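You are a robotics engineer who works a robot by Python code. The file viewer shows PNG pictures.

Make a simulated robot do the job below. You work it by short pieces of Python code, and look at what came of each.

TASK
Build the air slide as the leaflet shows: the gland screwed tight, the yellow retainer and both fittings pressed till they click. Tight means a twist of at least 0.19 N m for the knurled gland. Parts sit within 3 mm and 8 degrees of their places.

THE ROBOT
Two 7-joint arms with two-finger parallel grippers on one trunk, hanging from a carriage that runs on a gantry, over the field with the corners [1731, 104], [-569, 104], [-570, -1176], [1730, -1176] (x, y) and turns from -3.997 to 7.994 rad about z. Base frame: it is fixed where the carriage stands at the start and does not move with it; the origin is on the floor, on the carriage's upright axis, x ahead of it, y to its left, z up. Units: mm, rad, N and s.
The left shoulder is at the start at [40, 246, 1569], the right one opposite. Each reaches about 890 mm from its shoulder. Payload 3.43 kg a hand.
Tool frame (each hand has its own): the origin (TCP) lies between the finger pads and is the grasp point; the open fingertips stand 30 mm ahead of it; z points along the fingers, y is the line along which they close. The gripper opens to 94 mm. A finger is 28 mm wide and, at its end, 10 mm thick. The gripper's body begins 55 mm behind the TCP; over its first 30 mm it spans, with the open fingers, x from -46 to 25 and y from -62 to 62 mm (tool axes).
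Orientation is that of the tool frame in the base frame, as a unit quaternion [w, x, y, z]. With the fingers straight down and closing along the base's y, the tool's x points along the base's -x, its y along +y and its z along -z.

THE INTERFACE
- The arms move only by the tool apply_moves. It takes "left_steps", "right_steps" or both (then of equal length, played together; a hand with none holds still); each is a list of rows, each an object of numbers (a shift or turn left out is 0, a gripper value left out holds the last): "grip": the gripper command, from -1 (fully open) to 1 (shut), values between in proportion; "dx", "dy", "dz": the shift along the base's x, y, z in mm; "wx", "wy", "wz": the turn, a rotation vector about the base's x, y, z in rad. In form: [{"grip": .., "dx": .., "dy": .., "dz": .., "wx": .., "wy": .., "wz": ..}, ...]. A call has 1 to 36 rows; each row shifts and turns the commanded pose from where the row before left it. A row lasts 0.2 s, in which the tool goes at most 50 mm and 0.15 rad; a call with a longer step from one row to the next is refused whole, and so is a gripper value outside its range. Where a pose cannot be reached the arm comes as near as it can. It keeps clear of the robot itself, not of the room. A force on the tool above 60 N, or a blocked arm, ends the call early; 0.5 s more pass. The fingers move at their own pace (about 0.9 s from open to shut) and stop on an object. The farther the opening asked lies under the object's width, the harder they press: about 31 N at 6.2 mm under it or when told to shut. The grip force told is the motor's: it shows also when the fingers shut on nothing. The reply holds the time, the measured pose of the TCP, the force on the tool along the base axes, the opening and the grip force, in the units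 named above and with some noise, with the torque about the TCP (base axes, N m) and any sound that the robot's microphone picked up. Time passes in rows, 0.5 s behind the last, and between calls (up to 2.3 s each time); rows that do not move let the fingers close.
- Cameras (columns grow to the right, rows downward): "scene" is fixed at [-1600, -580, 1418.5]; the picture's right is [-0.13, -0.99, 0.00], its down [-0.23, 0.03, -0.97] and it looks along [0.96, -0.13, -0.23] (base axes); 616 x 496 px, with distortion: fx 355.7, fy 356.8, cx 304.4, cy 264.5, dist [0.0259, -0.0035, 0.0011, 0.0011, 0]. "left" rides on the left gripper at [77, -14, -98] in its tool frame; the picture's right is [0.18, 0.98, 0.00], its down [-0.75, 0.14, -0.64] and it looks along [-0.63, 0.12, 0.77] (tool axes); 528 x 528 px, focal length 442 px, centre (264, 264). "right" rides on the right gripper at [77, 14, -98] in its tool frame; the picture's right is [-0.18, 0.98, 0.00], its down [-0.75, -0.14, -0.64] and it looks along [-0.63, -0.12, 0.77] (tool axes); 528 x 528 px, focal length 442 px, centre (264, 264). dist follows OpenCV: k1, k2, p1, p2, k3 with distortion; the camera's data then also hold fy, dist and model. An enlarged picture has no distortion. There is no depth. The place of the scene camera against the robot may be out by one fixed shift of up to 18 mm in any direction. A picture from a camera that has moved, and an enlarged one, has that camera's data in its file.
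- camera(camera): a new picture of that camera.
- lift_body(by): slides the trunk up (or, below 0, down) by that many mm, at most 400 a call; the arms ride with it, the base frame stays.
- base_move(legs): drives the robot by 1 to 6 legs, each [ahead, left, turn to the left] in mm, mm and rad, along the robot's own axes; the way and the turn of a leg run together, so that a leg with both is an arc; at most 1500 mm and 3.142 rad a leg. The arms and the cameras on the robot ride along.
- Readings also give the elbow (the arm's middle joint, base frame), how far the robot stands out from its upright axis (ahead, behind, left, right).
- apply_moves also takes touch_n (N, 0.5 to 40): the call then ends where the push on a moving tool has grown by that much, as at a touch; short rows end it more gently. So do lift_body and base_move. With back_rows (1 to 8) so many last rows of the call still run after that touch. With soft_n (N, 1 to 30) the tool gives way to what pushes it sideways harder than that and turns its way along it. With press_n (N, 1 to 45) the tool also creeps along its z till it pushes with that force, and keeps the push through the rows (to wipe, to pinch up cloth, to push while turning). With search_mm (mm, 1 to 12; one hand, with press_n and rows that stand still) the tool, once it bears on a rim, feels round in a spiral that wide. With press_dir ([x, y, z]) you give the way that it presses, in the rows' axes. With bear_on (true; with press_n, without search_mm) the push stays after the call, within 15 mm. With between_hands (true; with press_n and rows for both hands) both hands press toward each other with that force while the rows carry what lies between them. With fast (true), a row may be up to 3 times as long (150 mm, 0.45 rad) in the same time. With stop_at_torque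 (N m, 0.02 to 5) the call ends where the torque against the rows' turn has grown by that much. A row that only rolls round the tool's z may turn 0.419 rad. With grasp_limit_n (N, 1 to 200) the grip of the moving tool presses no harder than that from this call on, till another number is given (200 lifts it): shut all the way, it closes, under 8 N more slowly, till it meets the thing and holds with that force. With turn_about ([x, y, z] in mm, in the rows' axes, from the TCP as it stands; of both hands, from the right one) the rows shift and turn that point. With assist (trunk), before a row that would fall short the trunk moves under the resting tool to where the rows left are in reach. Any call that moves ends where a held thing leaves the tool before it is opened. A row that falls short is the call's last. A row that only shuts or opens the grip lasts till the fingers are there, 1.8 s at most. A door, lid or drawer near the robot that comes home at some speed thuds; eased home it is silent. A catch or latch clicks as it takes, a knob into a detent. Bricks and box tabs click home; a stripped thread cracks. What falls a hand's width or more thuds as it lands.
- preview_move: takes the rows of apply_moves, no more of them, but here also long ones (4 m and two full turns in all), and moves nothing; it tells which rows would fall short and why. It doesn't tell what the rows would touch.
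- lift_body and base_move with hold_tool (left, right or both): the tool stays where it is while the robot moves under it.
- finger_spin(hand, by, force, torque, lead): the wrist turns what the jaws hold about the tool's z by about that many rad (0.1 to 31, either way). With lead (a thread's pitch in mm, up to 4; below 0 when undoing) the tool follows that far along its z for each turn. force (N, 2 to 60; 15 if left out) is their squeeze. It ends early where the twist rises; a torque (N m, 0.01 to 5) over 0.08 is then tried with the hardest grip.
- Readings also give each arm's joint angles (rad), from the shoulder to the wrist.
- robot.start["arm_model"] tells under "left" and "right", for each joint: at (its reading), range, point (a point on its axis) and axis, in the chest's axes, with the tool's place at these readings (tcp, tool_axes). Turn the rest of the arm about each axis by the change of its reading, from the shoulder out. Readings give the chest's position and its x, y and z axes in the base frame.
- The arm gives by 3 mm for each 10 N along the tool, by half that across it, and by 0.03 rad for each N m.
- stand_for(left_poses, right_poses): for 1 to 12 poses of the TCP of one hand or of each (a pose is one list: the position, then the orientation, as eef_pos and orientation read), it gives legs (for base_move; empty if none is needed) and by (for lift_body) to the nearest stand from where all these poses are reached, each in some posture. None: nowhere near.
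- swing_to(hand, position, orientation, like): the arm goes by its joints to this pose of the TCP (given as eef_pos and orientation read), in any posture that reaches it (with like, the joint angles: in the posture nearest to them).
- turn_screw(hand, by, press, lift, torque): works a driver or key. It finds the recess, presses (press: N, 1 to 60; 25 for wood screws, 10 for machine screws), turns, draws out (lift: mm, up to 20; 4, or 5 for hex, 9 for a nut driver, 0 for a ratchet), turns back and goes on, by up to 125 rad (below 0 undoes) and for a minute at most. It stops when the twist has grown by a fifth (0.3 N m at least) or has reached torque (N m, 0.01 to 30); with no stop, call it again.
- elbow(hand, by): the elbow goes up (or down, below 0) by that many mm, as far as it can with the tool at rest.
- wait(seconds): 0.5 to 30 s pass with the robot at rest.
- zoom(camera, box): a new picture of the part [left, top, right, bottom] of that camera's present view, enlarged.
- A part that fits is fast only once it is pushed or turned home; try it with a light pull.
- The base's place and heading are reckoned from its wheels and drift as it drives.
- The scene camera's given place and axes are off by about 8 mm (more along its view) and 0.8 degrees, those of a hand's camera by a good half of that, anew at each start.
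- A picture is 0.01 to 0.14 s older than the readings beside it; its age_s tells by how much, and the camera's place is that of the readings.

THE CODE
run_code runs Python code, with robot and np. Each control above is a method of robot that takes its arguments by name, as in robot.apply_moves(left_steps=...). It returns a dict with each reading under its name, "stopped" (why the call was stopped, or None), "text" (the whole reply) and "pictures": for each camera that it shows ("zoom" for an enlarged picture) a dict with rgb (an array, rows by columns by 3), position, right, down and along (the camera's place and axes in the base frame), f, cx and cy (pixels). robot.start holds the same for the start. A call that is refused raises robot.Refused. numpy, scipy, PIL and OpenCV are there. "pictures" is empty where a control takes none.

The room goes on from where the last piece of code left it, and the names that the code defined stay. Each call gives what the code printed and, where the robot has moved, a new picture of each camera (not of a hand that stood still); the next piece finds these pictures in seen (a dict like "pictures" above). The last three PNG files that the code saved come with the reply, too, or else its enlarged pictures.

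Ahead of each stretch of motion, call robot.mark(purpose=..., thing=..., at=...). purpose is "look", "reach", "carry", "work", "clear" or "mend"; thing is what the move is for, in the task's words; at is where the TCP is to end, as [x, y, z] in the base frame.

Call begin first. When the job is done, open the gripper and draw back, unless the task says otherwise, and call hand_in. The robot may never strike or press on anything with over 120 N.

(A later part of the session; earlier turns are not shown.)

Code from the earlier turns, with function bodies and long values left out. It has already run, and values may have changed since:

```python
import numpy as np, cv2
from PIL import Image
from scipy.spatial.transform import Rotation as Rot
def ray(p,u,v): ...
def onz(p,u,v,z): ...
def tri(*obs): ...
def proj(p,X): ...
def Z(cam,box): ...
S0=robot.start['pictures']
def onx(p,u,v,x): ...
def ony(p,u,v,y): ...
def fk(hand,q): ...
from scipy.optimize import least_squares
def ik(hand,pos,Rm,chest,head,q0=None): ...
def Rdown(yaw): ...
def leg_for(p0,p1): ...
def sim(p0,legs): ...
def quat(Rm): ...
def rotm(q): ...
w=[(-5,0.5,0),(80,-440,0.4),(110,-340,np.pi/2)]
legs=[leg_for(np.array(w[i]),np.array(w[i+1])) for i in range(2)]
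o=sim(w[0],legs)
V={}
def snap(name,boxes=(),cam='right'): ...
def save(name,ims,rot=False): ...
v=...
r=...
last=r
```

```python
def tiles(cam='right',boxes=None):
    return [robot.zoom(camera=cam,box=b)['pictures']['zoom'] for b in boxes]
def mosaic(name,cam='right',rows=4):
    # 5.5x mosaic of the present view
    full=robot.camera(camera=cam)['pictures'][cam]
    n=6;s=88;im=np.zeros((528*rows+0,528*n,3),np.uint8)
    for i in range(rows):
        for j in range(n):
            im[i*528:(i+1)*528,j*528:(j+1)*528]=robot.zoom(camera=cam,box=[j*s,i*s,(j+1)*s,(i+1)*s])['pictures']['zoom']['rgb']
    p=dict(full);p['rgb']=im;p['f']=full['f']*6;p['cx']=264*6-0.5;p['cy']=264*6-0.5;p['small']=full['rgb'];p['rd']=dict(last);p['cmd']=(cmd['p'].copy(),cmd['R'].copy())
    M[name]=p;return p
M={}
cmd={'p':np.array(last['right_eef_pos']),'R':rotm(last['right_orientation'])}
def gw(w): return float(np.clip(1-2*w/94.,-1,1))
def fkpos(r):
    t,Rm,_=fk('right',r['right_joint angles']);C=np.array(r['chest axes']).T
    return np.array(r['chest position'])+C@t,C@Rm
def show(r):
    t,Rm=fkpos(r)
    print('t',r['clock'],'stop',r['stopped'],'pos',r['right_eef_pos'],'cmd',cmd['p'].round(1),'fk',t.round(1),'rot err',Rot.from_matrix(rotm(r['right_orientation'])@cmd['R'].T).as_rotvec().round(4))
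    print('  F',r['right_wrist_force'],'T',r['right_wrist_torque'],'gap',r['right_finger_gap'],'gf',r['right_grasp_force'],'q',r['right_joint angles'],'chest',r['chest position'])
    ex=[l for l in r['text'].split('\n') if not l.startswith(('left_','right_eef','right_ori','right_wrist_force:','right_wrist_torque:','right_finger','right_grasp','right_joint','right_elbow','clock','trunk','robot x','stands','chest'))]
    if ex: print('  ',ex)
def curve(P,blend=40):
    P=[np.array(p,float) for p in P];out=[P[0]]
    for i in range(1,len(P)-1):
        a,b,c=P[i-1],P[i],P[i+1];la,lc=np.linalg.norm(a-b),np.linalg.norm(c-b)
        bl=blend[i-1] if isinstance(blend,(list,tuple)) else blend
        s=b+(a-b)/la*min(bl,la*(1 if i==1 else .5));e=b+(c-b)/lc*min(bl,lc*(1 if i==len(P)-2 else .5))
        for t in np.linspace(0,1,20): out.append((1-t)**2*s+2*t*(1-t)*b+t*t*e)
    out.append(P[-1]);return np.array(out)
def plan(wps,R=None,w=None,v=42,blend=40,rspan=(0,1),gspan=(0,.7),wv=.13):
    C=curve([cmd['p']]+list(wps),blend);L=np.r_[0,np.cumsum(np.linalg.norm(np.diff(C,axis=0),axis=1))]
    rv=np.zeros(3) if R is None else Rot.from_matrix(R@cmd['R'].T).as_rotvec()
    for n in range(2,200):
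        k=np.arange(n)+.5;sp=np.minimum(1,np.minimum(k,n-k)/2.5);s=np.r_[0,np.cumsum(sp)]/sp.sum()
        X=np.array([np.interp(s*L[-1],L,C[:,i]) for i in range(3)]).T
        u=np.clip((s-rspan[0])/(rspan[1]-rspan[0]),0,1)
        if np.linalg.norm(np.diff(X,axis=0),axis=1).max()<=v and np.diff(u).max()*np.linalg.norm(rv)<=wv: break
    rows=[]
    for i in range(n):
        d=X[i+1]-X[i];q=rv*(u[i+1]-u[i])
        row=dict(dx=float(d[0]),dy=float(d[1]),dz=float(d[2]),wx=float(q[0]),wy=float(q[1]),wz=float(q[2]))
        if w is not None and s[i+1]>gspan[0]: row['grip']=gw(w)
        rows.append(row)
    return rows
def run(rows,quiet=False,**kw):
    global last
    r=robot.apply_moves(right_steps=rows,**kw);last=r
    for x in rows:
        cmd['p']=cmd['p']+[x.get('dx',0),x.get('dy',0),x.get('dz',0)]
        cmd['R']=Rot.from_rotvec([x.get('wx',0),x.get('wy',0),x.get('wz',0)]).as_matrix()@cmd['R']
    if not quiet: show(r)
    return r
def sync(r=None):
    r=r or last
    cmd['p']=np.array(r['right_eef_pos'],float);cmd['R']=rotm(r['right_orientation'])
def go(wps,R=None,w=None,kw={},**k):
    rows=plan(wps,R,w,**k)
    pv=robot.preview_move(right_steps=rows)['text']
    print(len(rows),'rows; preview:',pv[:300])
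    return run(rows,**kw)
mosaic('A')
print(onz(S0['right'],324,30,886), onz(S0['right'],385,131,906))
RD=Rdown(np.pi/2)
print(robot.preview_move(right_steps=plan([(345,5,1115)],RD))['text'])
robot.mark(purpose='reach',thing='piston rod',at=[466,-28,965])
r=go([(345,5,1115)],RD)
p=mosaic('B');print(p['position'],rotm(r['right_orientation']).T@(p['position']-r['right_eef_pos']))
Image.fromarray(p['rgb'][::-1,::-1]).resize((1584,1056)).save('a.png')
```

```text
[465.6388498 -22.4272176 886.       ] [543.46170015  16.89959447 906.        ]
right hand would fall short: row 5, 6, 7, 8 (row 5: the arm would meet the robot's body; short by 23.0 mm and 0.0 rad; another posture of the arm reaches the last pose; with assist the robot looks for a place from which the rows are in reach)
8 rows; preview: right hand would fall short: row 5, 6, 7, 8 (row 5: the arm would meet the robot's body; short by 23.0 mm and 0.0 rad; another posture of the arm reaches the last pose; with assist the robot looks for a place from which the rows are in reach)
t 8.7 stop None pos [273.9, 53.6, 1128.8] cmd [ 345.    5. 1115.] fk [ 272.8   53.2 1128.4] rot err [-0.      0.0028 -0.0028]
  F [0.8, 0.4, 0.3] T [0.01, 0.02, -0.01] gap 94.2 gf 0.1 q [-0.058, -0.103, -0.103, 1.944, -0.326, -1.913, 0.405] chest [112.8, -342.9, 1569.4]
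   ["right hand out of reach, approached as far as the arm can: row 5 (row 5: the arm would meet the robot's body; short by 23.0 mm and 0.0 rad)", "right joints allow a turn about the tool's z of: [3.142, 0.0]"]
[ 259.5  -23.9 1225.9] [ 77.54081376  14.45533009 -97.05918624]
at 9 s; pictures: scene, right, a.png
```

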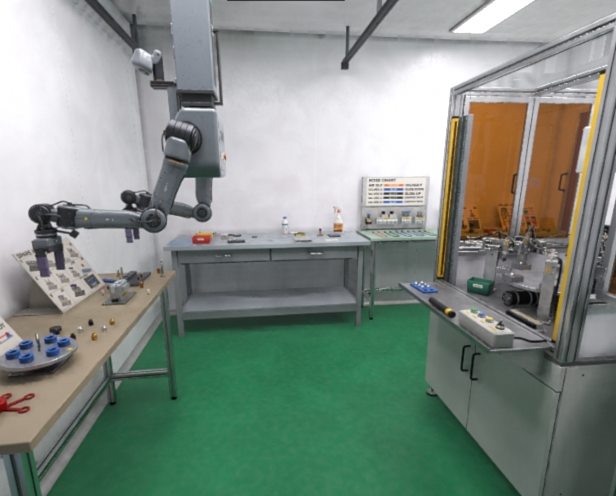

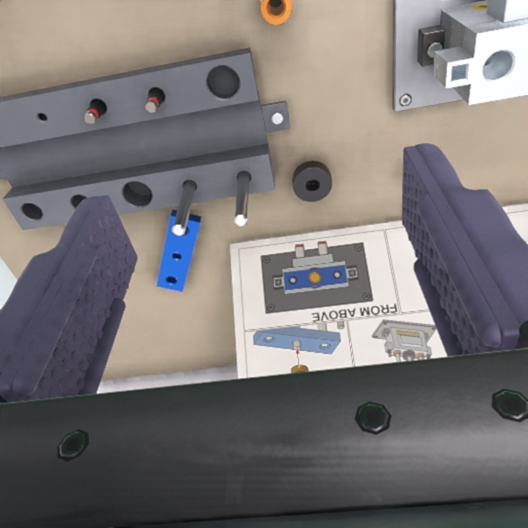

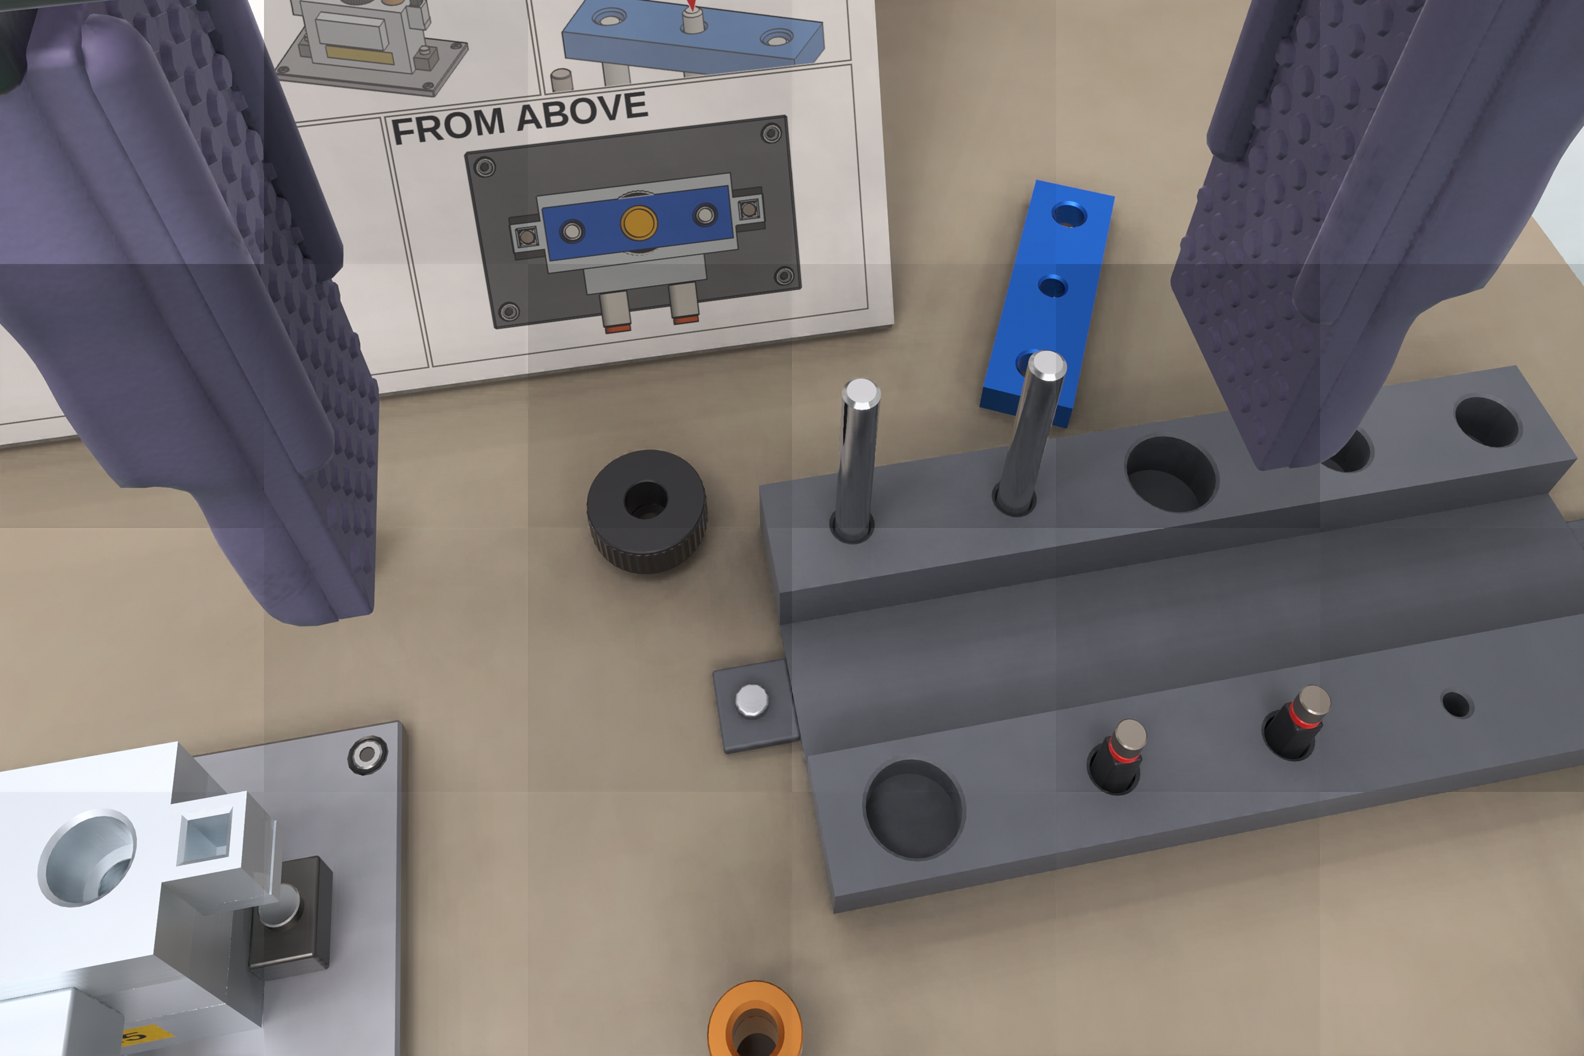

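```python
sync()
def pv(wps,R=None,**k):
    rows=plan(wps,R,**k);q=robot.preview_move(right_steps=rows[:36]);print(len(rows),q['text'][:400]);return q
q=pv([(466,-25,1030),(466,-25,965)],RD);print(q)
pv([(400,40,1050),(466,-25,1020),(466,-25,965)],RD)
pv([(400,40,1050),(466,-25,1020),(466,-25,965),(466,-25,1010),(300,40,1060),(95,68,1085),(95,68,1000)],RD)
def go(wps,R=None,w=None,kw={},**k):
    rows=plan(wps,R,w,**k)
    t=robot.preview_move(right_steps=rows)['text']
    if 'short' in t: raise RuntimeError(t)
    print(len(rows),'rows')
    return run(rows,**kw)
```

```text
10 every row is in reach
{'stopped': None, 'text': 'every row is in reach', 'every row is in reach': '', 'pictures': {}}
10 every row is in reach
21 every row is in reach
at 9 s; pictures: scene
```

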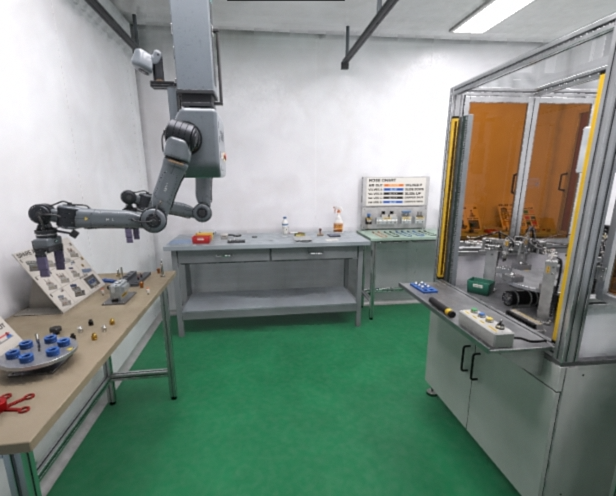

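```python
r=go([(455,-20,1045),(466,-23,1022)],RD,w=60,blend=20)
p=mosaic('C');print(p['position'],rotm(r['right_orientation']).T@(p['position']-r['right_eef_pos']))
Image.fromarray(p['rgb'][::-1,::-1]).resize((1584,1056)).save('a.png')
zsC=Z('scene',[110,215,210,295]);save('b',[zsC])
```

```text
9 rows
t 10.1 stop None pos [300.9, 41.9, 1117.5] cmd [ 466.  -23. 1022.] fk [ 298.7   42.5 1117.1] rot err [-0.0014  0.0014 -0.0028]
  F [-0.1, 0.0, -0.4] T [0.01, 0.02, 0.04] gap 59.8 gf 0.0 q [-0.098, -0.143, 0.016, 1.96, -0.463, -1.89, 0.412] chest [113.0, -343.1, 1569.5]
   ["right hand out of reach, approached as far as the arm can: row 3 (row 3: the arm would meet the robot's body; short by 34.0 mm and 0.0 rad)", "right joints allow a turn about the tool's z of: [3.316, 0.0]"]
[ 285.2  -34.6 1214. ] [ 76.68069943  15.619737   -96.36951879]
at 10 s; pictures: scene, right, a.png, b.png
```

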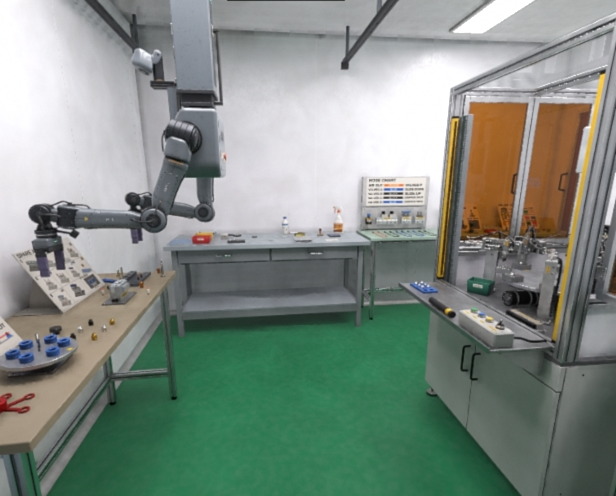

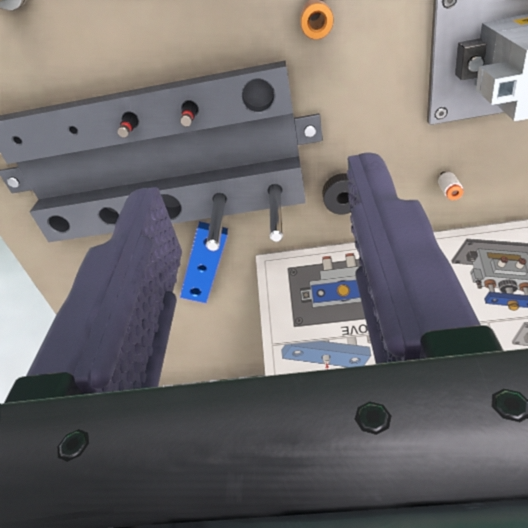

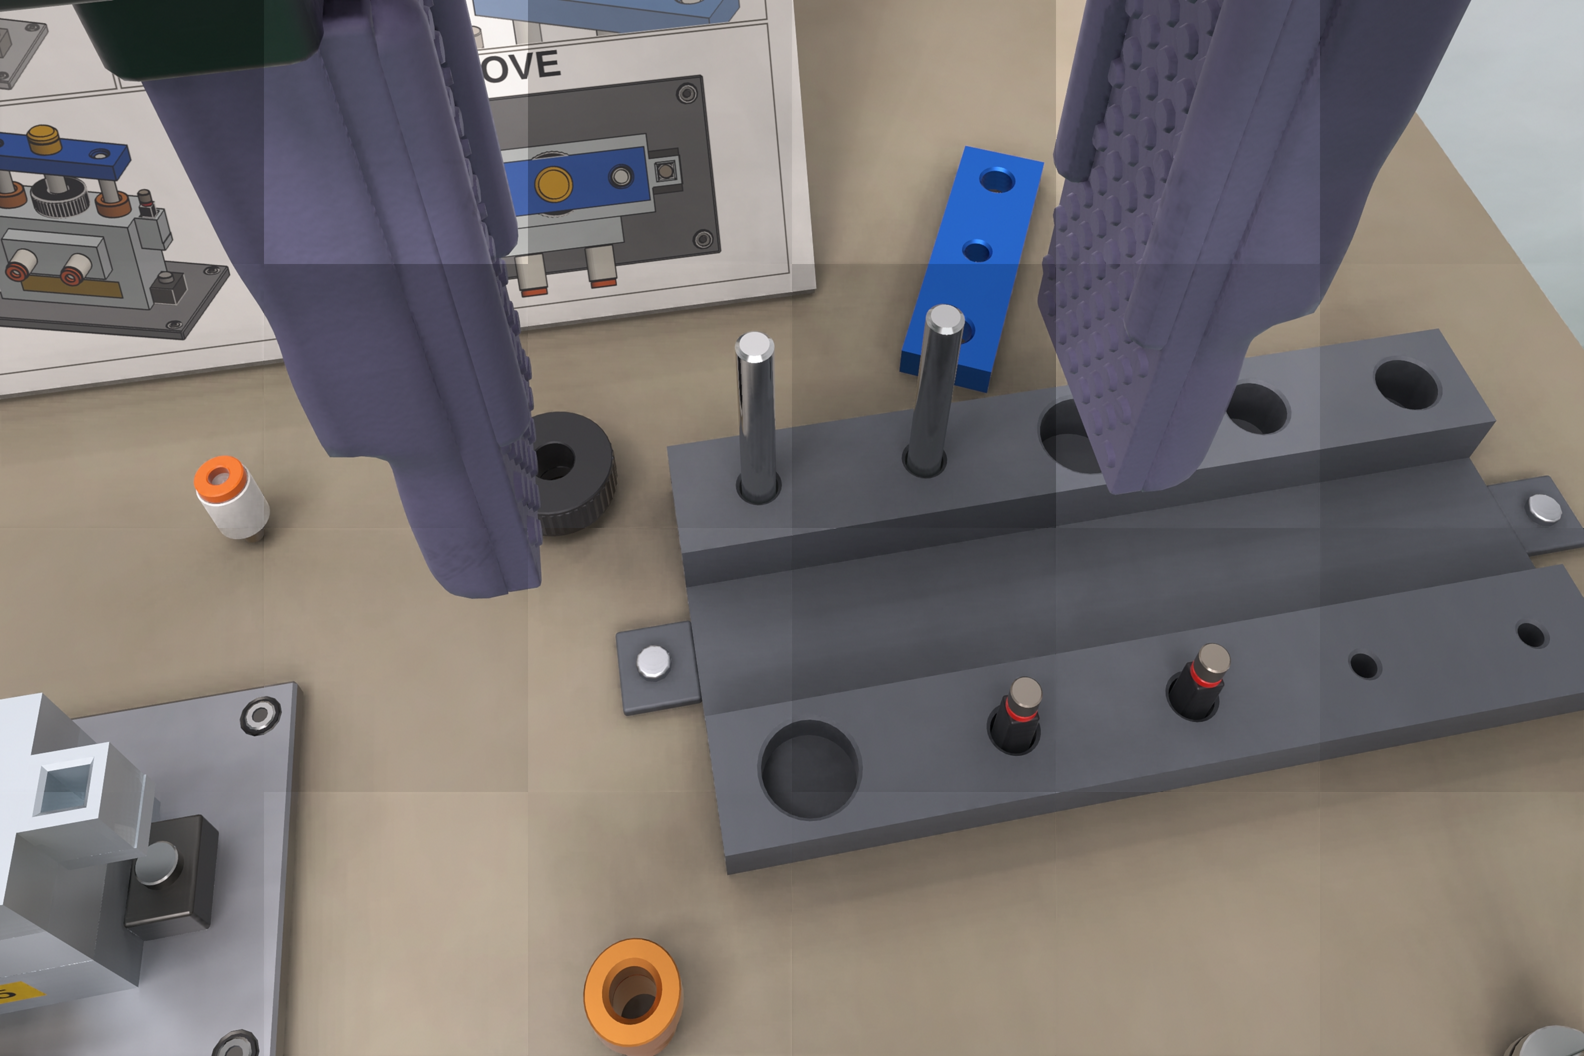

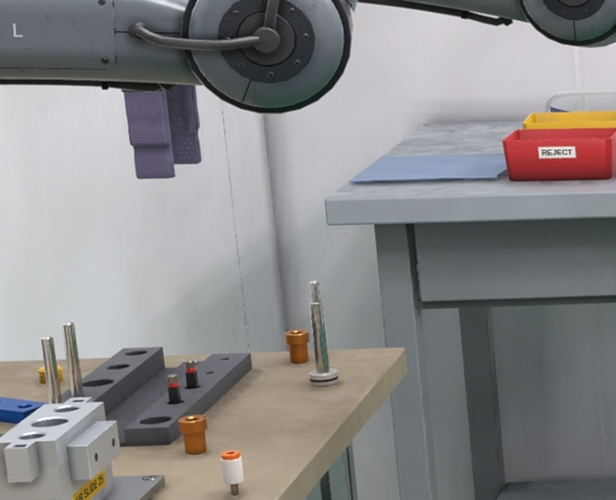

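```python
print(last['right_elbow'])
sync()
pv([(455,-20,1045),(466,-23,1022)],RD,blend=20)
pv([(345,30,1030),(466,-23,1022)],RD,blend=60)
ch=np.array(last['chest position']);q=last['right_joint angles']
for P in [(301,42,1117),(320,36,1085),(345,28,1050),(400,5,1028),(466,-23,1022),(466,-23,965),(300,30,1060),(95,68,1085),(95,68,1130)]:
    q,e=ik('right',P,RD,ch,1.566,q);print(P,q,e)
```

```text
[313.6, -307.1, 1232.7]
8 right hand would fall short: row 1, 2 (row 1: the arm would meet the robot's body; short by 7.0 mm and 0.0 rad; another posture of the arm reaches the last pose; with assist the robot looks for a place from which the rows are in reach)
8 every row is in reach
(301, 42, 1117) [-0.1  -0.14  0.02  1.96 -0.46 -1.89  0.4 ] 0.0
(320, 36, 1085) [-0.13 -0.11  0.06  1.91 -0.48 -1.8   0.39] 0.0
(345, 28, 1050) [-0.16 -0.08  0.11  1.85 -0.49 -1.69  0.36] 0.0
(400, 5, 1028) [-0.21 -0.08  0.25  1.84 -0.46 -1.62  0.19] 0.0
(466, -23, 1022) [-0.23 -0.13  0.45  1.86 -0.4  -1.6  -0.08] 0.0
(466, -23, 965) [-0.24 -0.05  0.38  1.68 -0.34 -1.43 -0.05] 0.0
(300, 30, 1060) [-0.15 -0.06 -0.03  1.86 -0.45 -1.72  0.46] 0.0
(95, 68, 1085) [ 0.14 -0.17 -0.47  1.53 -0.48 -1.76  0.96] 0.0
(95, 68, 1130) [ 0.14 -0.21 -0.45  1.64 -0.43 -1.88  0.89] 0.0
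at 10 s; pictures: scene
```

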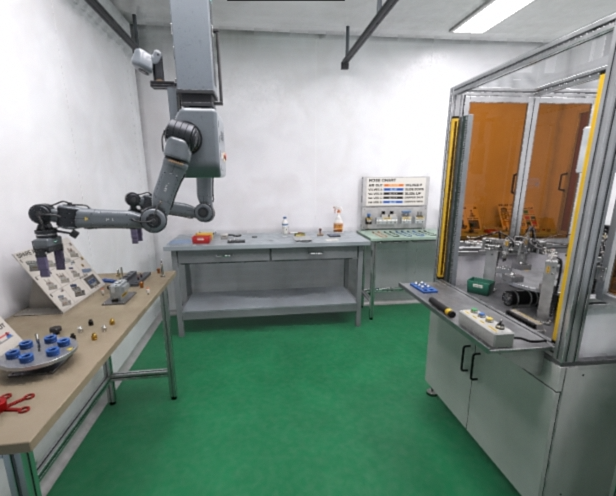

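```python
r=go([(325,38,1035),(466,-23,1022)],RD,w=60,blend=60)
print(r['right_elbow'])
if np.linalg.norm(cmd['p']-r['right_eef_pos'])>4: sync()
p=mosaic('D');print(p['position'],rotm(r['right_orientation']).T@(p['position']-r['right_eef_pos']))
Image.fromarray(p['rgb'][::-1,::-1]).resize((1584,1056)).save('a.png')
zsD=Z('scene',[120,230,200,295]);save('b',[zsD])
```

```text
8 rows
t 12.2 stop None pos [464.9, -23.8, 1023.7] cmd [ 466.  -23. 1022.] fk [ 462.3  -23.8 1022.9] rot err [-0.0014  0.0014 -0.0028]
  F [-1.0, -0.4, -0.4] T [0.01, -0.02, -0.03] gap 59.8 gf 0.0 q [-0.216, -0.14, 0.494, 1.854, -0.56, -1.602, 0.049] chest [112.9, -343.0, 1569.5]
   ["right joints allow a turn about the tool's z of: [4.363, -3.665]"]
[329.8, -348.6, 1235.0]
[ 448.7 -101.4 1119.9] [ 77.78168292  16.11619794 -96.06725751]
at 12 s; pictures: scene, right, a.png, b.png
```

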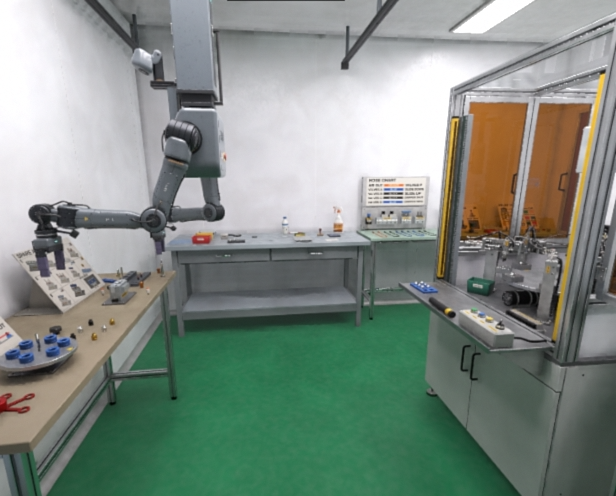

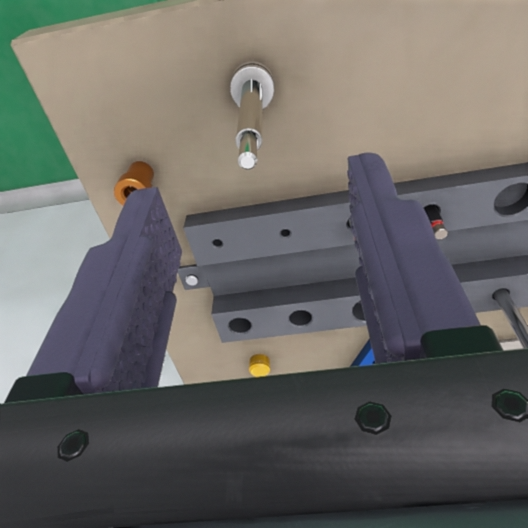

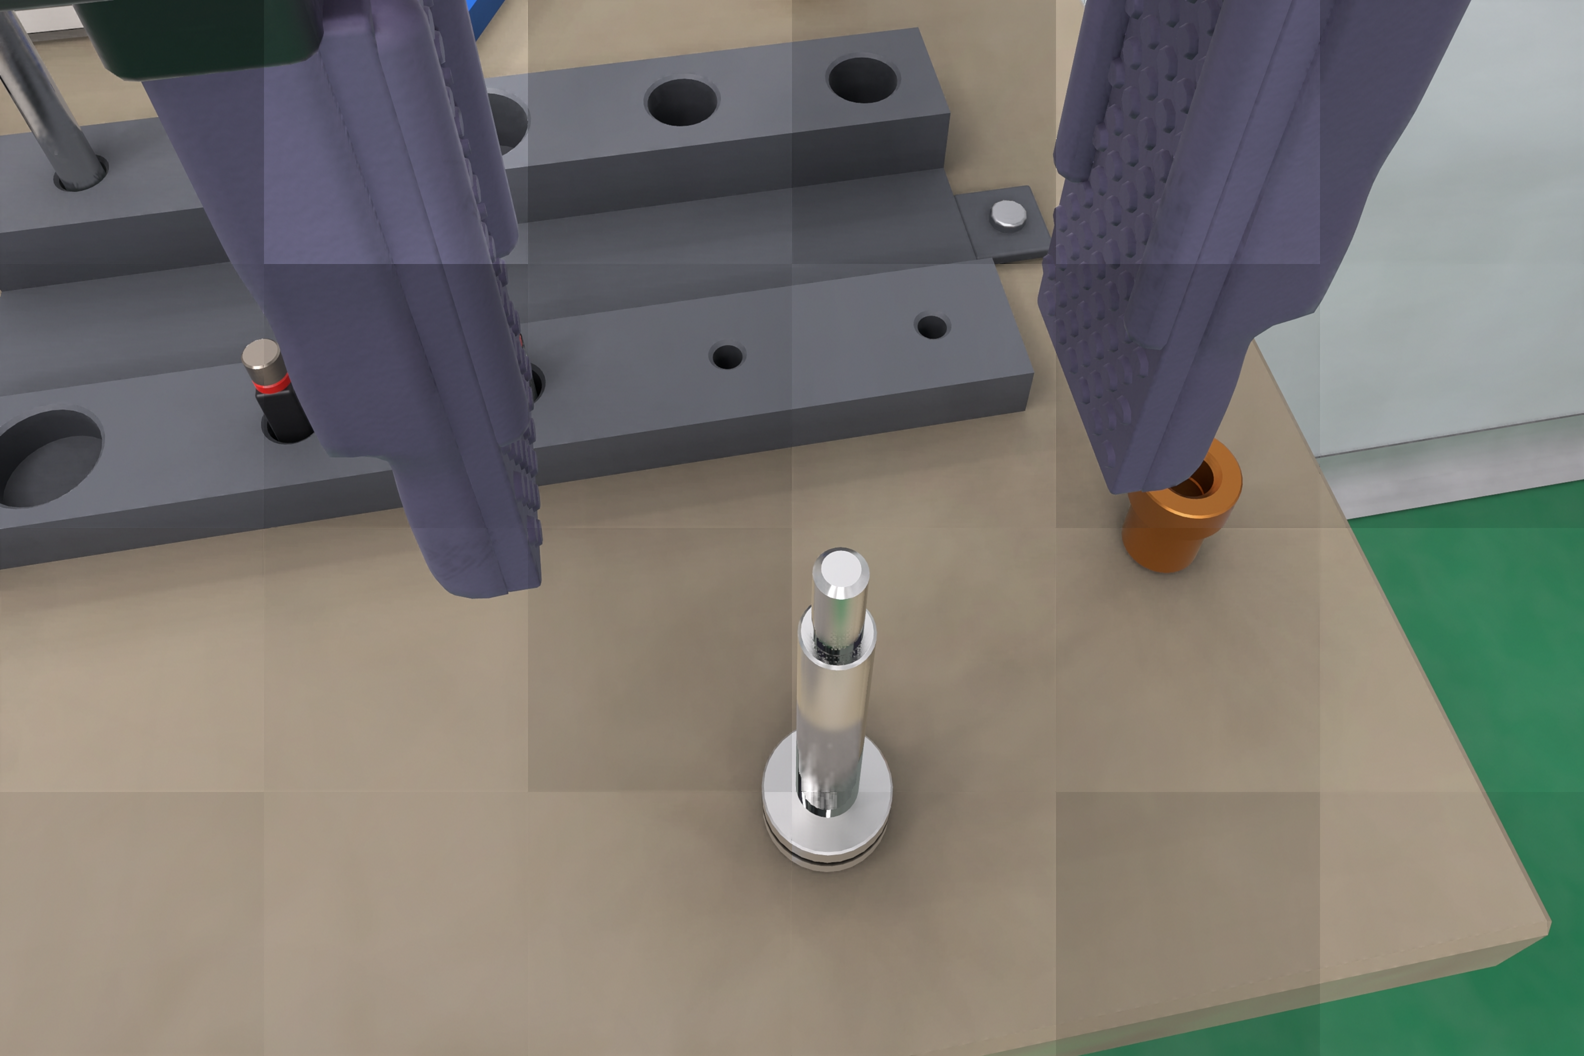

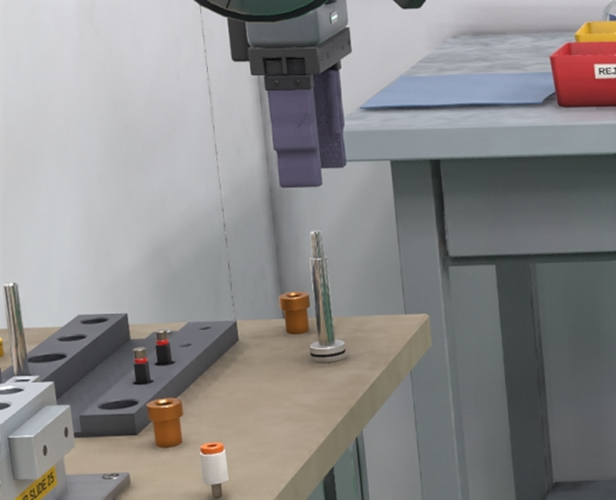

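```python
def D2(X,Y): return 3167-(2*X+.5),2111-(2*Y+.5)
obs={'B':dict(scL=(751,699),h1=(1457,704),big=(914,808),h5=(1488,422),bl=(760,486),bfl=(780,594),br=(1516,366),bfr=(1576,458),rod1=(861,391),rod2=(1046,363),s1=(1130,735),s2=(1314,700),y1=(1037,180),y2=(1114,197),ps=(367,754),lc=(893,323),bodyBR=(178,742)),
'C':dict(scL=(652,660),h1=(1365,665),h2=(1531,634),big=(810,769),h5=(1408,384),bl=(668,447),bfl=(684,553),br=(1439,329),bfr=(1495,420),rod1=(754,344),rod2=(945,317),s1=(1025,692),s2=(1213,659),y1=(966,147),y2=(1043,163),ps=(260,715),lc=(815,288),scR=(1545,507),bodyBR=(42,693)),
'D':dict(h1=(727,356),h2=(932,326),h5=(863,79),br=(918,28),bfr=(949,113),s1=(261,353),scR=(1009,212))}
names=sorted({k for o in obs.values() for k in o})
for n in names:
    print(n,*[np.round(a,1) for a in tri(*[(M[v],*D2(*obs[v][n])) for v in obs if n in obs[v]])])
for k,p in M.items():
    Rt=rotm(p['rd']['right_orientation']);t,Rf=fkpos(p['rd'])
    Rc=np.array([p['right'],p['down'],p['along']]).T
    print(k,(Rt.T@(p['position']-p['rd']['right_eef_pos'])).round(1),(Rf.T@(p['position']-t)).round(1),Rot.from_matrix(Rt.T@Rc).as_rotvec().round(4),Rot.from_matrix(Rf.T@Rc).as_rotvec().round(4))
Image.fromarray(M['A']['rgb'][::-1,::-1]).resize((1584,1056)).save('a.png')
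def crop(p,X,Y,h=60,sc=4):
    im=p['rgb'][::-1,::-1];im=np.pad(im,((400,400),(400,400),(0,0)))
    c=im[400+2*(Y-h):400+2*(Y+h),400+2*(X-h):400+2*(X+h)]
    return cv2.resize(c,None,fx=sc/2,fy=sc/2,interpolation=cv2.INTER_CUBIC)
save('b',[crop(M['D'],1113,493),crop(M['D'],1038,302),crop(M['D'],541,586)])
save('c',[crop(M['A'],1259,469),crop(M['A'],1171,283),crop(M['A'],374,611)])
```

```text
bfl [288.4 148.3 868.6] [0. 0.]
bfr [537.  143.4 874.8] [0.2 0.4 0.6]
big [312.7  84.  861.4] [0.3 0.3]
bl [288.6 182.8 871.7] [0.2 0.2]
bodyBR [143.3 110.1 927.4] [0.2 0.2]
br [537.4 178.6 874.8] [0.2 0.5 0.6]
h1 [467.1  81.8 865.9] [0.3 0.5 0.8]
h2 [517.   81.8 865.5] [0.7 0.7]
h5 [517.4 160.7 874.7] [0.3 0.4 0.7]
lc [347.5 249.  854. ] [0.4 0.4]
ps [166.9 129.7 853.3] [0.3 0.3]
rod1 [313.3 164.4 942.1] [0.2 0.2]
rod2 [364.3 166.1 938.9] [0.2 0.2]
s1 [367.4  83.2 890.4] [0.5 0.6 1.1]
s2 [416.6  82.  891. ] [0.2 0.2]
scL [275.3 123.9 855.8] [0.2 0.2]
scR [549.3 121.5 856.6] [0.7 0.7]
y1 [415.6 299.8 860.8] [0.6 0.6]
y2 [440.6 284.6 862.6] [0.4 0.4]
A [ 78.4  16.  -97.4] [ 78.   14.  -96.7] [-0.5046 -0.6117  1.6762] [-0.5021 -0.609   1.6759]
B [ 77.5  14.5 -97.1] [ 77.1  13.1 -97.5] [-0.5063 -0.6123  1.6774] [-0.5075 -0.6102  1.6781]
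C [ 76.7  15.6 -96.4] [ 77.1  13.3 -96.9] [-0.5054 -0.6104  1.6757] [-0.505  -0.6076  1.6761]
D [ 77.8  16.1 -96.1] [ 77.5  13.4 -97.1] [-0.5077 -0.6102  1.6749] [-0.5058 -0.6073  1.6739]
at 12 s; pictures: a.png, b.png, c.png
```

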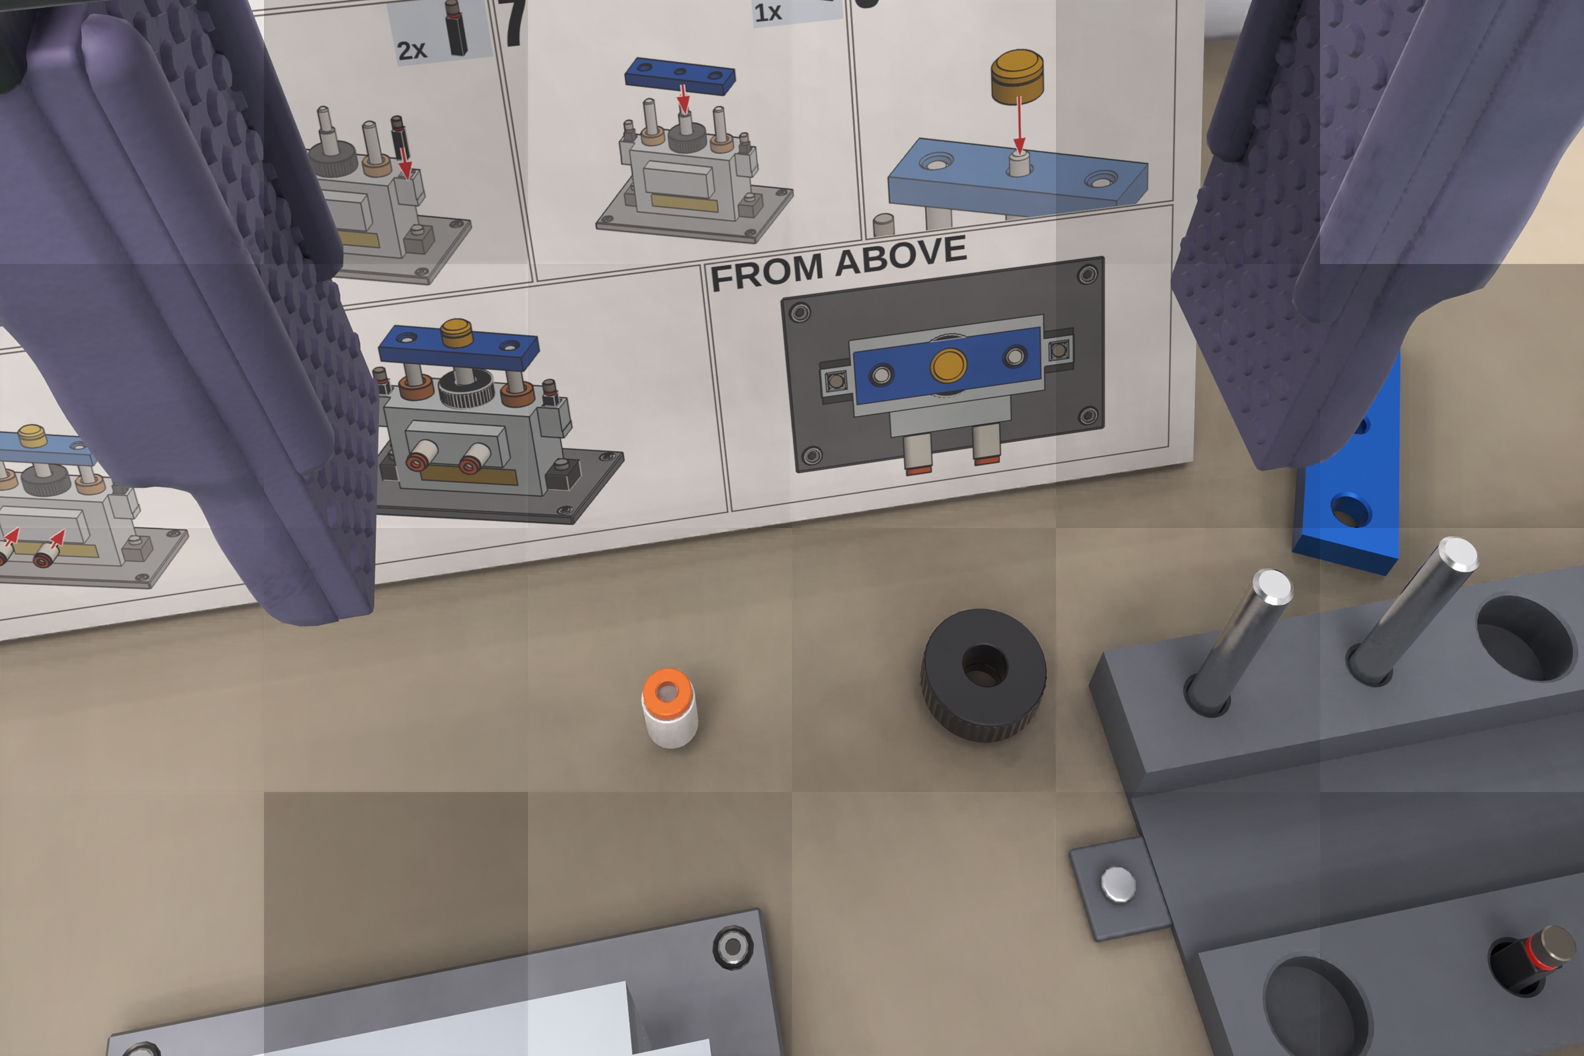

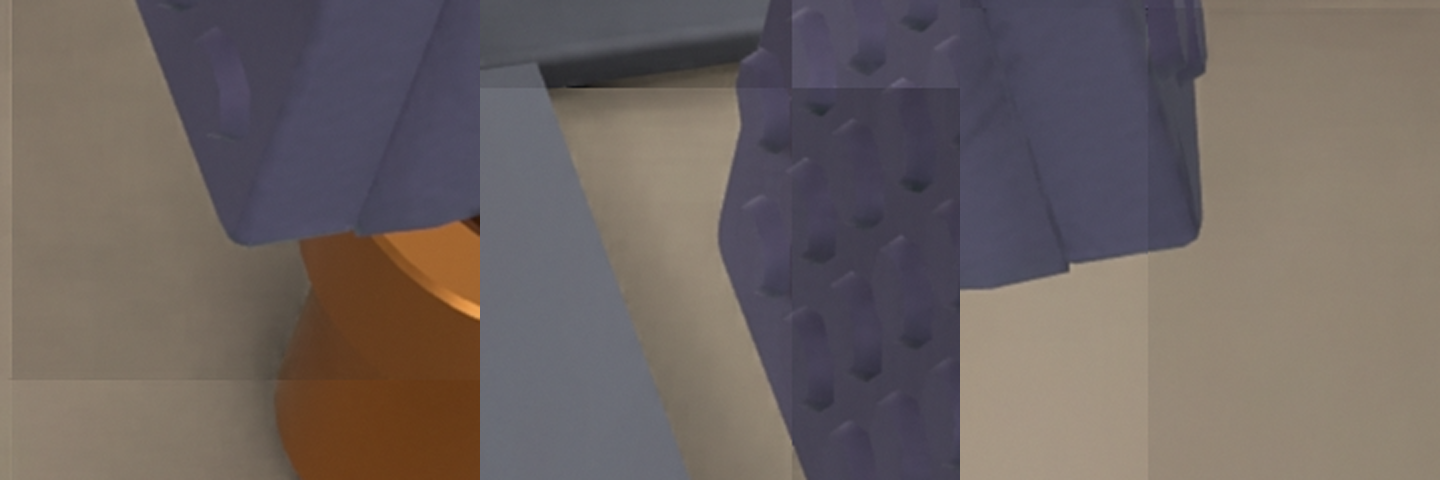

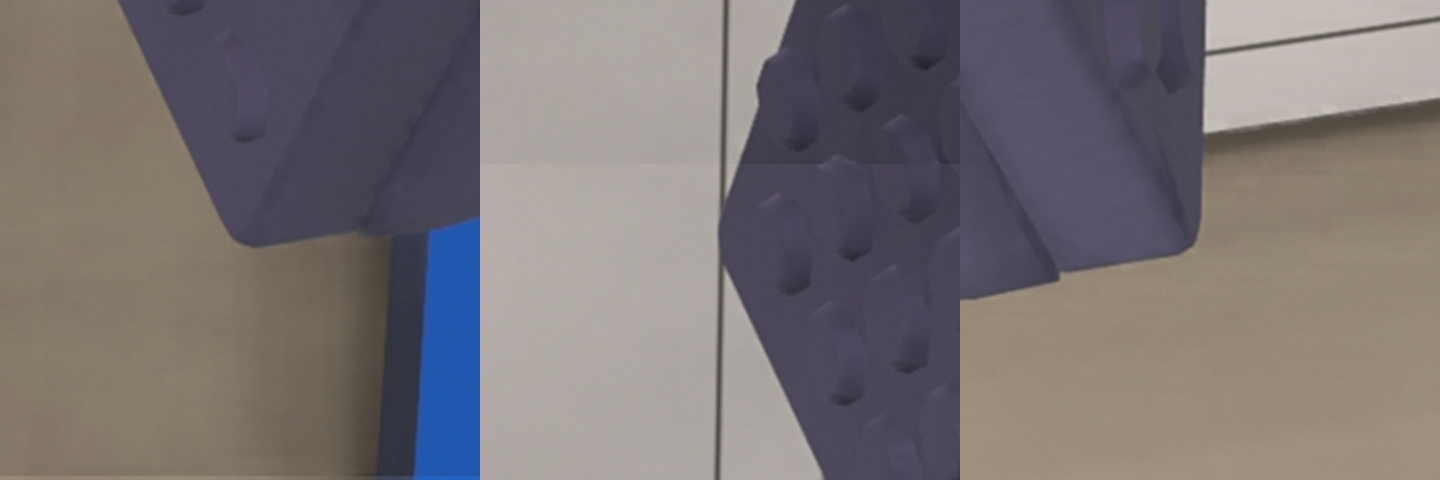

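```python
obs['A']=dict(scL=(1119,884),bl=(1104,653),bfl=(1145,773),rod1=(1273,584),rod2=(1459,552),s1=(1556,943),ps=(733,946),lc=(1194,461),bodyBR=(626,982),fit2=(667,692),gl=(985,665),yh1=(1351,510),plBR=(758,909),plBL=(111,1035))
obs['B'].update(gl=(646,498),plBR=(399,721));obs['C'].update(fit2=(220,476),plBR=(295,682))
obs['D'].update(ptop=(841,568),phead=(827,790))
Rtc0=Rot.from_rotvec([-0.5058,-0.6103,1.6760]).as_matrix();ttc0=np.array([77.,14,-98])
def camray(X,Y):
    u,v=D2(X,Y);return np.array([(u-1583.5)/2649.,(v-1583.5)/2649.,1])
fing=[((1,-1,59.8),(1112,495.5)),((-1,-1,59.8),(1037,302)),((1,1,59.8),(542,586.5)),((1,-1,94.2),(1258.5,471.5)),((-1,-1,94.2),(1169.5,283)),((1,1,94.2),(373.5,613.5))]
# fingers alone, nominal rotation: where are they in the nominal tool frame
def ff(x):
    R=Rot.from_rotvec(x[3:6]).as_matrix()@Rtc0;out=[]
    for (sx,sy,g),px in fing:
        c=R.T@(np.array([sx*x[6],sy*(g/2+x[7]),30])-ttc0-x[:3]);out+=list((c[:2]/c[2]-camray(*px)[:2])*1324)
    return np.r_[out,x[3:6]/.008,(x[6]-14)/.5,x[7]/.7,x[:3]/4]
s=least_squares(ff,np.r_[np.zeros(6),14,0]);print(s.x.round(4),s.fun.round(1))
def toolpose(p):
    Rc=np.array([p['right'],p['down'],p['along']]).T
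    R1=Rot.from_matrix(Rc@Rtc0.T);R2=Rot.from_matrix(rotm(p['rd']['right_orientation']));t3,R3=fkpos(p['rd'])
    Rm=Rot.concatenate([R1,R2,Rot.from_matrix(R3)]).mean().as_matrix()
    t=(p['position']-Rm@ttc0+np.array(p['rd']['right_eef_pos'])+t3)/3
    return t,Rm
samez=[['h1','h2','big'],['h5','bl','bfl','br','bfr'],['rod1','rod2'],['s1','s2'],['scL','scR'],['y1','y2','yh1'],['plBR','plBL']]
samexy=[['ptop','phead']]
zprior={'phead':(858,1)}
def bundle(verbose=True):
    global Rtc,ttc,LM,POSE
    vs=list(obs);ns=sorted({k for o in obs.values() for k in o});T={v:toolpose(M[v]) for v in vs}
    X0=[]
    for n in ns:
        o=[(M[v],*D2(*obs[v][n])) for v in vs if n in obs[v]]
        X0.append(LM[n] if n in LM else (tri(*o)[0] if len(o)>1 else onz(*o[0],900)))
    idx={n:i for i,n in enumerate(ns)}
    OB={v:(np.array([idx[n] for n in obs[v]]),np.array([camray(*obs[v][n])[:2] for n in obs[v]])) for v in vs}
    def un(x): return x[:8],x[8:8+6*len(vs)].reshape(-1,6),x[8+6*len(vs):].reshape(-1,3)
    def f(x):
        c,dp,X=un(x);out=[ff(c),(dp[:,:3]/.4).ravel(),(dp[:,3:]/.001).ravel()]
        R=Rot.from_rotvec(c[3:6]).as_matrix()@Rtc0;t=ttc0+c[:3]
        dR=Rot.from_rotvec(dp[:,3:]).as_matrix()
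        for i,v in enumerate(vs):
            Rm=dR[i]@T[v][1];tt=T[v][0]+dp[i,:3]
            q=((X[OB[v][0]]-tt)@Rm-t)@R
            out.append(((q[:,:2]/q[:,2:]-OB[v][1])*1324/.8).ravel())
        for g in samez:
            z=X[[idx[n] for n in g if n in idx],2];out.append((z-z.mean())/.3)
        for g in samexy: out.append((X[idx[g[0]],:2]-X[idx[g[1]],:2])/.1)
        for n,(z,sg) in zprior.items(): out.append([(X[idx[n],2]-z)/sg])
        return np.concatenate(out)
    s=least_squares(f,np.r_[np.zeros(6),14,0,np.zeros(6*len(vs)),np.ravel(X0)],x_scale='jac',loss='soft_l1',f_scale=2)
    c,dp,X=un(s.x);Rtc=Rot.from_rotvec(c[3:6]).as_matrix()@Rtc0;ttc=ttc0+c[:3]
    LM=dict(zip(ns,X));POSE={v:(T[v][0]+dp[i,:3],Rot.from_rotvec(dp[i,3:]).as_matrix()@T[v][1]) for i,v in enumerate(vs)}
    sd=np.sqrt(np.diag(np.linalg.pinv(s.jac.T@s.jac)))
    print('cam',c.round(4),'sd',sd[:8].round(4),'rms',np.sqrt(np.mean(s.fun**2)).round(2),'max',np.abs(s.fun).max().round(1))
    if verbose:
        for i,v in enumerate(vs): print(v,POSE[v][0].round(1),dp[i].round(4),'eef',M[v]['rd']['right_eef_pos'])
        print({n:tuple(float(a) for a in LM[n].round(1)) for n in ns})
LM={}
bundle()
```

```text
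[ 3.45970e+00  3.57930e+00  5.94900e-01  6.30000e-03 -1.20000e-03
 -5.80000e-03  1.37763e+01  1.15100e+00] [ 0.7  0.2 -0.   0.2 -0.2 -0.1 -0.2 -0.1 -0.3 -0.  -0.  -0.2  0.8 -0.2
 -0.7 -0.4  1.6  0.9  0.9  0.1]
cam [ 3.7988e+00  3.2061e+00  5.8290e-01  4.4000e-03 -3.0000e-03 -7.4000e-03
  1.3810e+01  1.1665e+00] sd [0.6949 0.3615 0.7575 0.0019 0.0043 0.0015 0.1036 0.2139] rms 0.42 max 1.7
B [ 273.5   53.4 1128.3] [ 1.098e-01  5.020e-02 -5.530e-02 -1.000e-04  1.000e-04  1.000e-04] eef [273.9, 53.6, 1128.8]
C [ 299.3   42.4 1116.8] [-3.420e-01  1.489e-01 -1.550e-02  2.000e-04  2.000e-04 -1.000e-04] eef [300.9, 41.9, 1117.5]
D [ 463.3  -24.2 1022.7] [-1.040e-02 -2.015e-01 -1.193e-01 -1.000e-04 -0.000e+00  4.000e-04] eef [464.9, -23.8, 1023.7]
A [ 181.   115.1 1148.4] [ 2.245e-01 -1.200e-03  1.941e-01  1.000e-04 -4.000e-04 -1.000e-04] eef [182.1, 115.6, 1148.1]
{'bfl': (285.0, 143.5, 874.2), 'bfr': (535.2, 143.8, 874.4), 'big': (309.8, 80.8, 865.2), 'bl': (285.1, 179.1, 874.4), 'bodyBR': (141.8, 104.8, 930.5), 'br': (535.4, 179.3, 874.4), 'fit2': (157.3, 186.3, 883.7), 'gl': (250.5, 183.1, 871.0), 'h1': (465.2, 81.1, 865.4), 'h2': (515.3, 81.3, 865.2), 'h5': (515.3, 161.0, 874.4), 'lc': (343.4, 245.6, 857.3), 'phead': (469.2, -20.0, 858.0), 'plBL': (5.1, 132.9, 856.8), 'plBR': (173.9, 132.7, 856.8), 'ps': (165.6, 124.3, 858.4), 'ptop': (469.2, -20.0, 949.7), 'rod1': (309.8, 161.7, 943.4), 'rod2': (359.7, 161.6, 943.4), 's1': (364.8, 81.4, 889.9), 's2': (414.9, 81.3, 889.9), 'scL': (272.6, 121.2, 856.9), 'scR': (547.5, 121.4, 856.6), 'y1': (411.6, 298.8, 862.1), 'y2': (437.5, 285.4, 862.1), 'yh1': (385.2, 216.2, 862.1)}
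at 12 s; pictures: none, as the robot has not moved
```

```python
from scipy.ndimage import map_coordinates, gaussian_filter
def CAM(v):
    t,Rm=POSE[v] if v in POSE else toolpose(M[v]);R=Rm@Rtc
    return dict(position=t+Rm@ttc,right=R[:,0],down=R[:,1],along=R[:,2],f=2649.,cx=1583.5,cy=1583.5,rgb=M[v]['rgb'])
def TCAM(v):
    return dict(position=ttc,right=Rtc[:,0],down=Rtc[:,1],along=Rtc[:,2],f=2649.,cx=1583.5,cy=1583.5,rgb=M[v]['rgb'])
def flatten(im):
    # even out the exposure of the tiles
    R,C=im.shape[0]//528,im.shape[1]//528;f=im.astype(np.float32);A=[];b=[]
    for i in range(R):
        for j in range(C):
            for (di,dj) in((0,1),(1,0)):
                if i+di>=R or j+dj>=C: continue
                if dj: x,y=f[i*528:(i+1)*528,(j+1)*528-1],f[i*528:(i+1)*528,(j+1)*528]
                else: x,y=f[(i+1)*528-1,j*528:(j+1)*528],f[(i+1)*528,j*528:(j+1)*528]
                a=np.zeros(R*C);a[i*C+j]=1;a[(i+di)*C+j+dj]=-1;A.append(a);b.append(np.median(np.log((y+8)/(x+8)),axis=0))
    A.append(np.ones(R*C));b.append(np.zeros(3));g=np.exp(np.linalg.lstsq(np.array(A),np.array(b),rcond=None)[0])
    for i in range(R):
        for j in range(C): f[i*528:(i+1)*528,j*528:(j+1)*528]=(f[i*528:(i+1)*528,j*528:(j+1)*528]+8)*g[i*C+j]-8
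    return np.clip(f,0,255).astype(np.uint8)
for k in M: M[k]['rgb']=flatten(M[k]['rgb'])
def shot(name,rows=4,out='a'):
    p=mosaic(name,rows=rows);p['rgb']=flatten(p['rgb'])
    Image.fromarray(p['rgb'][:2112][::-1,::-1]).resize((1584,1056)).save(out+'.png');return p
def basis(n):
    n=np.array(n,float)/np.linalg.norm(n);a=np.array([1.,0,0]) if abs(n[0])<.9 else np.array([0,1.,0])
    a=a-n*(a@n);a/=np.linalg.norm(a);return a,np.cross(n,a)
def circ(c,r,n=(0,0,1),ang=None):
    a,b=basis(n);t=np.linspace(0,2*np.pi,90) if ang is None else ang
    return np.array(c)+r*(np.outer(np.cos(t),a)+np.outer(np.sin(t),b))
def fitcirc(p,c,r,n=(0,0,1),arcs=((0,360),),w=.8,fixr=False):
    c=np.array(c,float);a,b=basis(n);t=np.radians(np.concatenate([np.arange(x,y,3.) for x,y in arcs]))
    for it in range(3):
        rs=r+np.linspace(-w,w,41);uv=np.array([proj(p,circ(c,q,n,t)) for q in rs])
        I=np.stack([map_coordinates(p['rgb'][...,k],[uv[...,1],uv[...,0]],order=1,output=np.float32) for k in range(3)],-1)
        G=np.linalg.norm(gaussian_filter(I,(1.5,.7,0),order=(1,0,0),mode='nearest'),axis=-1)
        j=G.argmax(0);rr=rs[j];wt=np.minimum(G.max(0),np.median(G.max(0)))
        A=np.c_[np.cos(t),np.sin(t),np.ones_like(t)*(0 if fixr else 1)];ww=wt.copy()
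        for _ in range(10):
            x=np.linalg.lstsq(A*ww[:,None],(rr-r)*ww,rcond=None)[0];e=rr-r-A@x;ww=wt/np.sqrt(1+(e/.06)**2)
        c=c+x[0]*a+x[1]*b;r=r+x[2];w=max(w*.6,.35)
    return c,float(r),float(np.median(np.abs(e)))
def overlay(p,curves,pad=40,size=520,dots=True):
    uv=[proj(p,c).reshape(-1,2) for c in curves];al=np.vstack(uv);lo=al.min(0)-pad;hi=al.max(0)+pad;m=(lo+hi)/2;h=(hi-lo).max()/2;s=size/(2*h)
    A=np.array([[-s,0,size/2+s*m[0]],[0,-s,size/2+s*m[1]]]);im=cv2.warpAffine(p['rgb'],A,(size,size),flags=cv2.INTER_CUBIC)
    cols=[(255,0,0),(0,255,0),(0,160,255),(255,0,255),(255,255,0)]
    for i,u in enumerate(uv):
        for q in (u@A[:,:2].T+A[:,2])[::2]: cv2.circle(im,(int(q[0]*16),int(q[1]*16)),14,cols[i%5],-1,cv2.LINE_AA,4)
    return im
def at(v,X,Y,z): return onz(CAM(v),*D2(X,Y),z)
def axz(p,X,Y,xy):
    o,d=ray(p,*D2(X,Y));s=((np.array(xy)-o[:2])@d[:2])/(d[:2]@d[:2]);return o+s*d
def pr(n,f): print(n,f[0].round(2),round(f[1],2),round(f[2],3));return f
p=CAM('D')
f1=pr('head',fitcirc(p,(469.2,-20,858),12.4,arcs=((120,420),)))
f2=pr('top',fitcirc(p,(469.2,-20,949.7),2.8,w=.5))
sh=axz(p,837,630,(469.2,-20));print(sh)
f3=pr('sh',fitcirc(p,sh,6,arcs=((140,400),),w=.5))
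save('a',[overlay(p,[circ(*f1[:2]),circ(f1[0]-[0,0,8],f1[1])]),overlay(p,[circ(*f2[:2]),circ(*f3[:2]),circ(f2[0]-[0,0,1.2],4)])])
p=CAM('B');c=at('B',87,858,930.5);f=pr('boreR',fitcirc(p,c,9.8,w=1));
save('b',[overlay(p,[circ(*f[:2])])])
print([at('B',*x,930.5).round(1) for x in [(178,742),(154,956),(246,791),(240,868),(171,804),(162,882)]])
```

```text
head [469.41 -19.44 858.  ] 12.53 0.057
top [469.11 -20.02 949.7 ] 2.84 0.001
[469.15648936 -19.98817551 929.5556332 ]
sh [469.12 -20.01 929.56] 5.54 0.015
boreR [125.66  83.07 930.5 ] 9.94 0.014
[array([141.8, 104.8, 930.5]), array([142. ,  60.6, 930.5]), array([157.6,  91. , 930.5]), array([157.7,  74.9, 930.5]), array([141.9,  91.1, 930.5]), array([141.9,  74.9, 930.5])]
at 12 s; pictures: a.png, b.png
```

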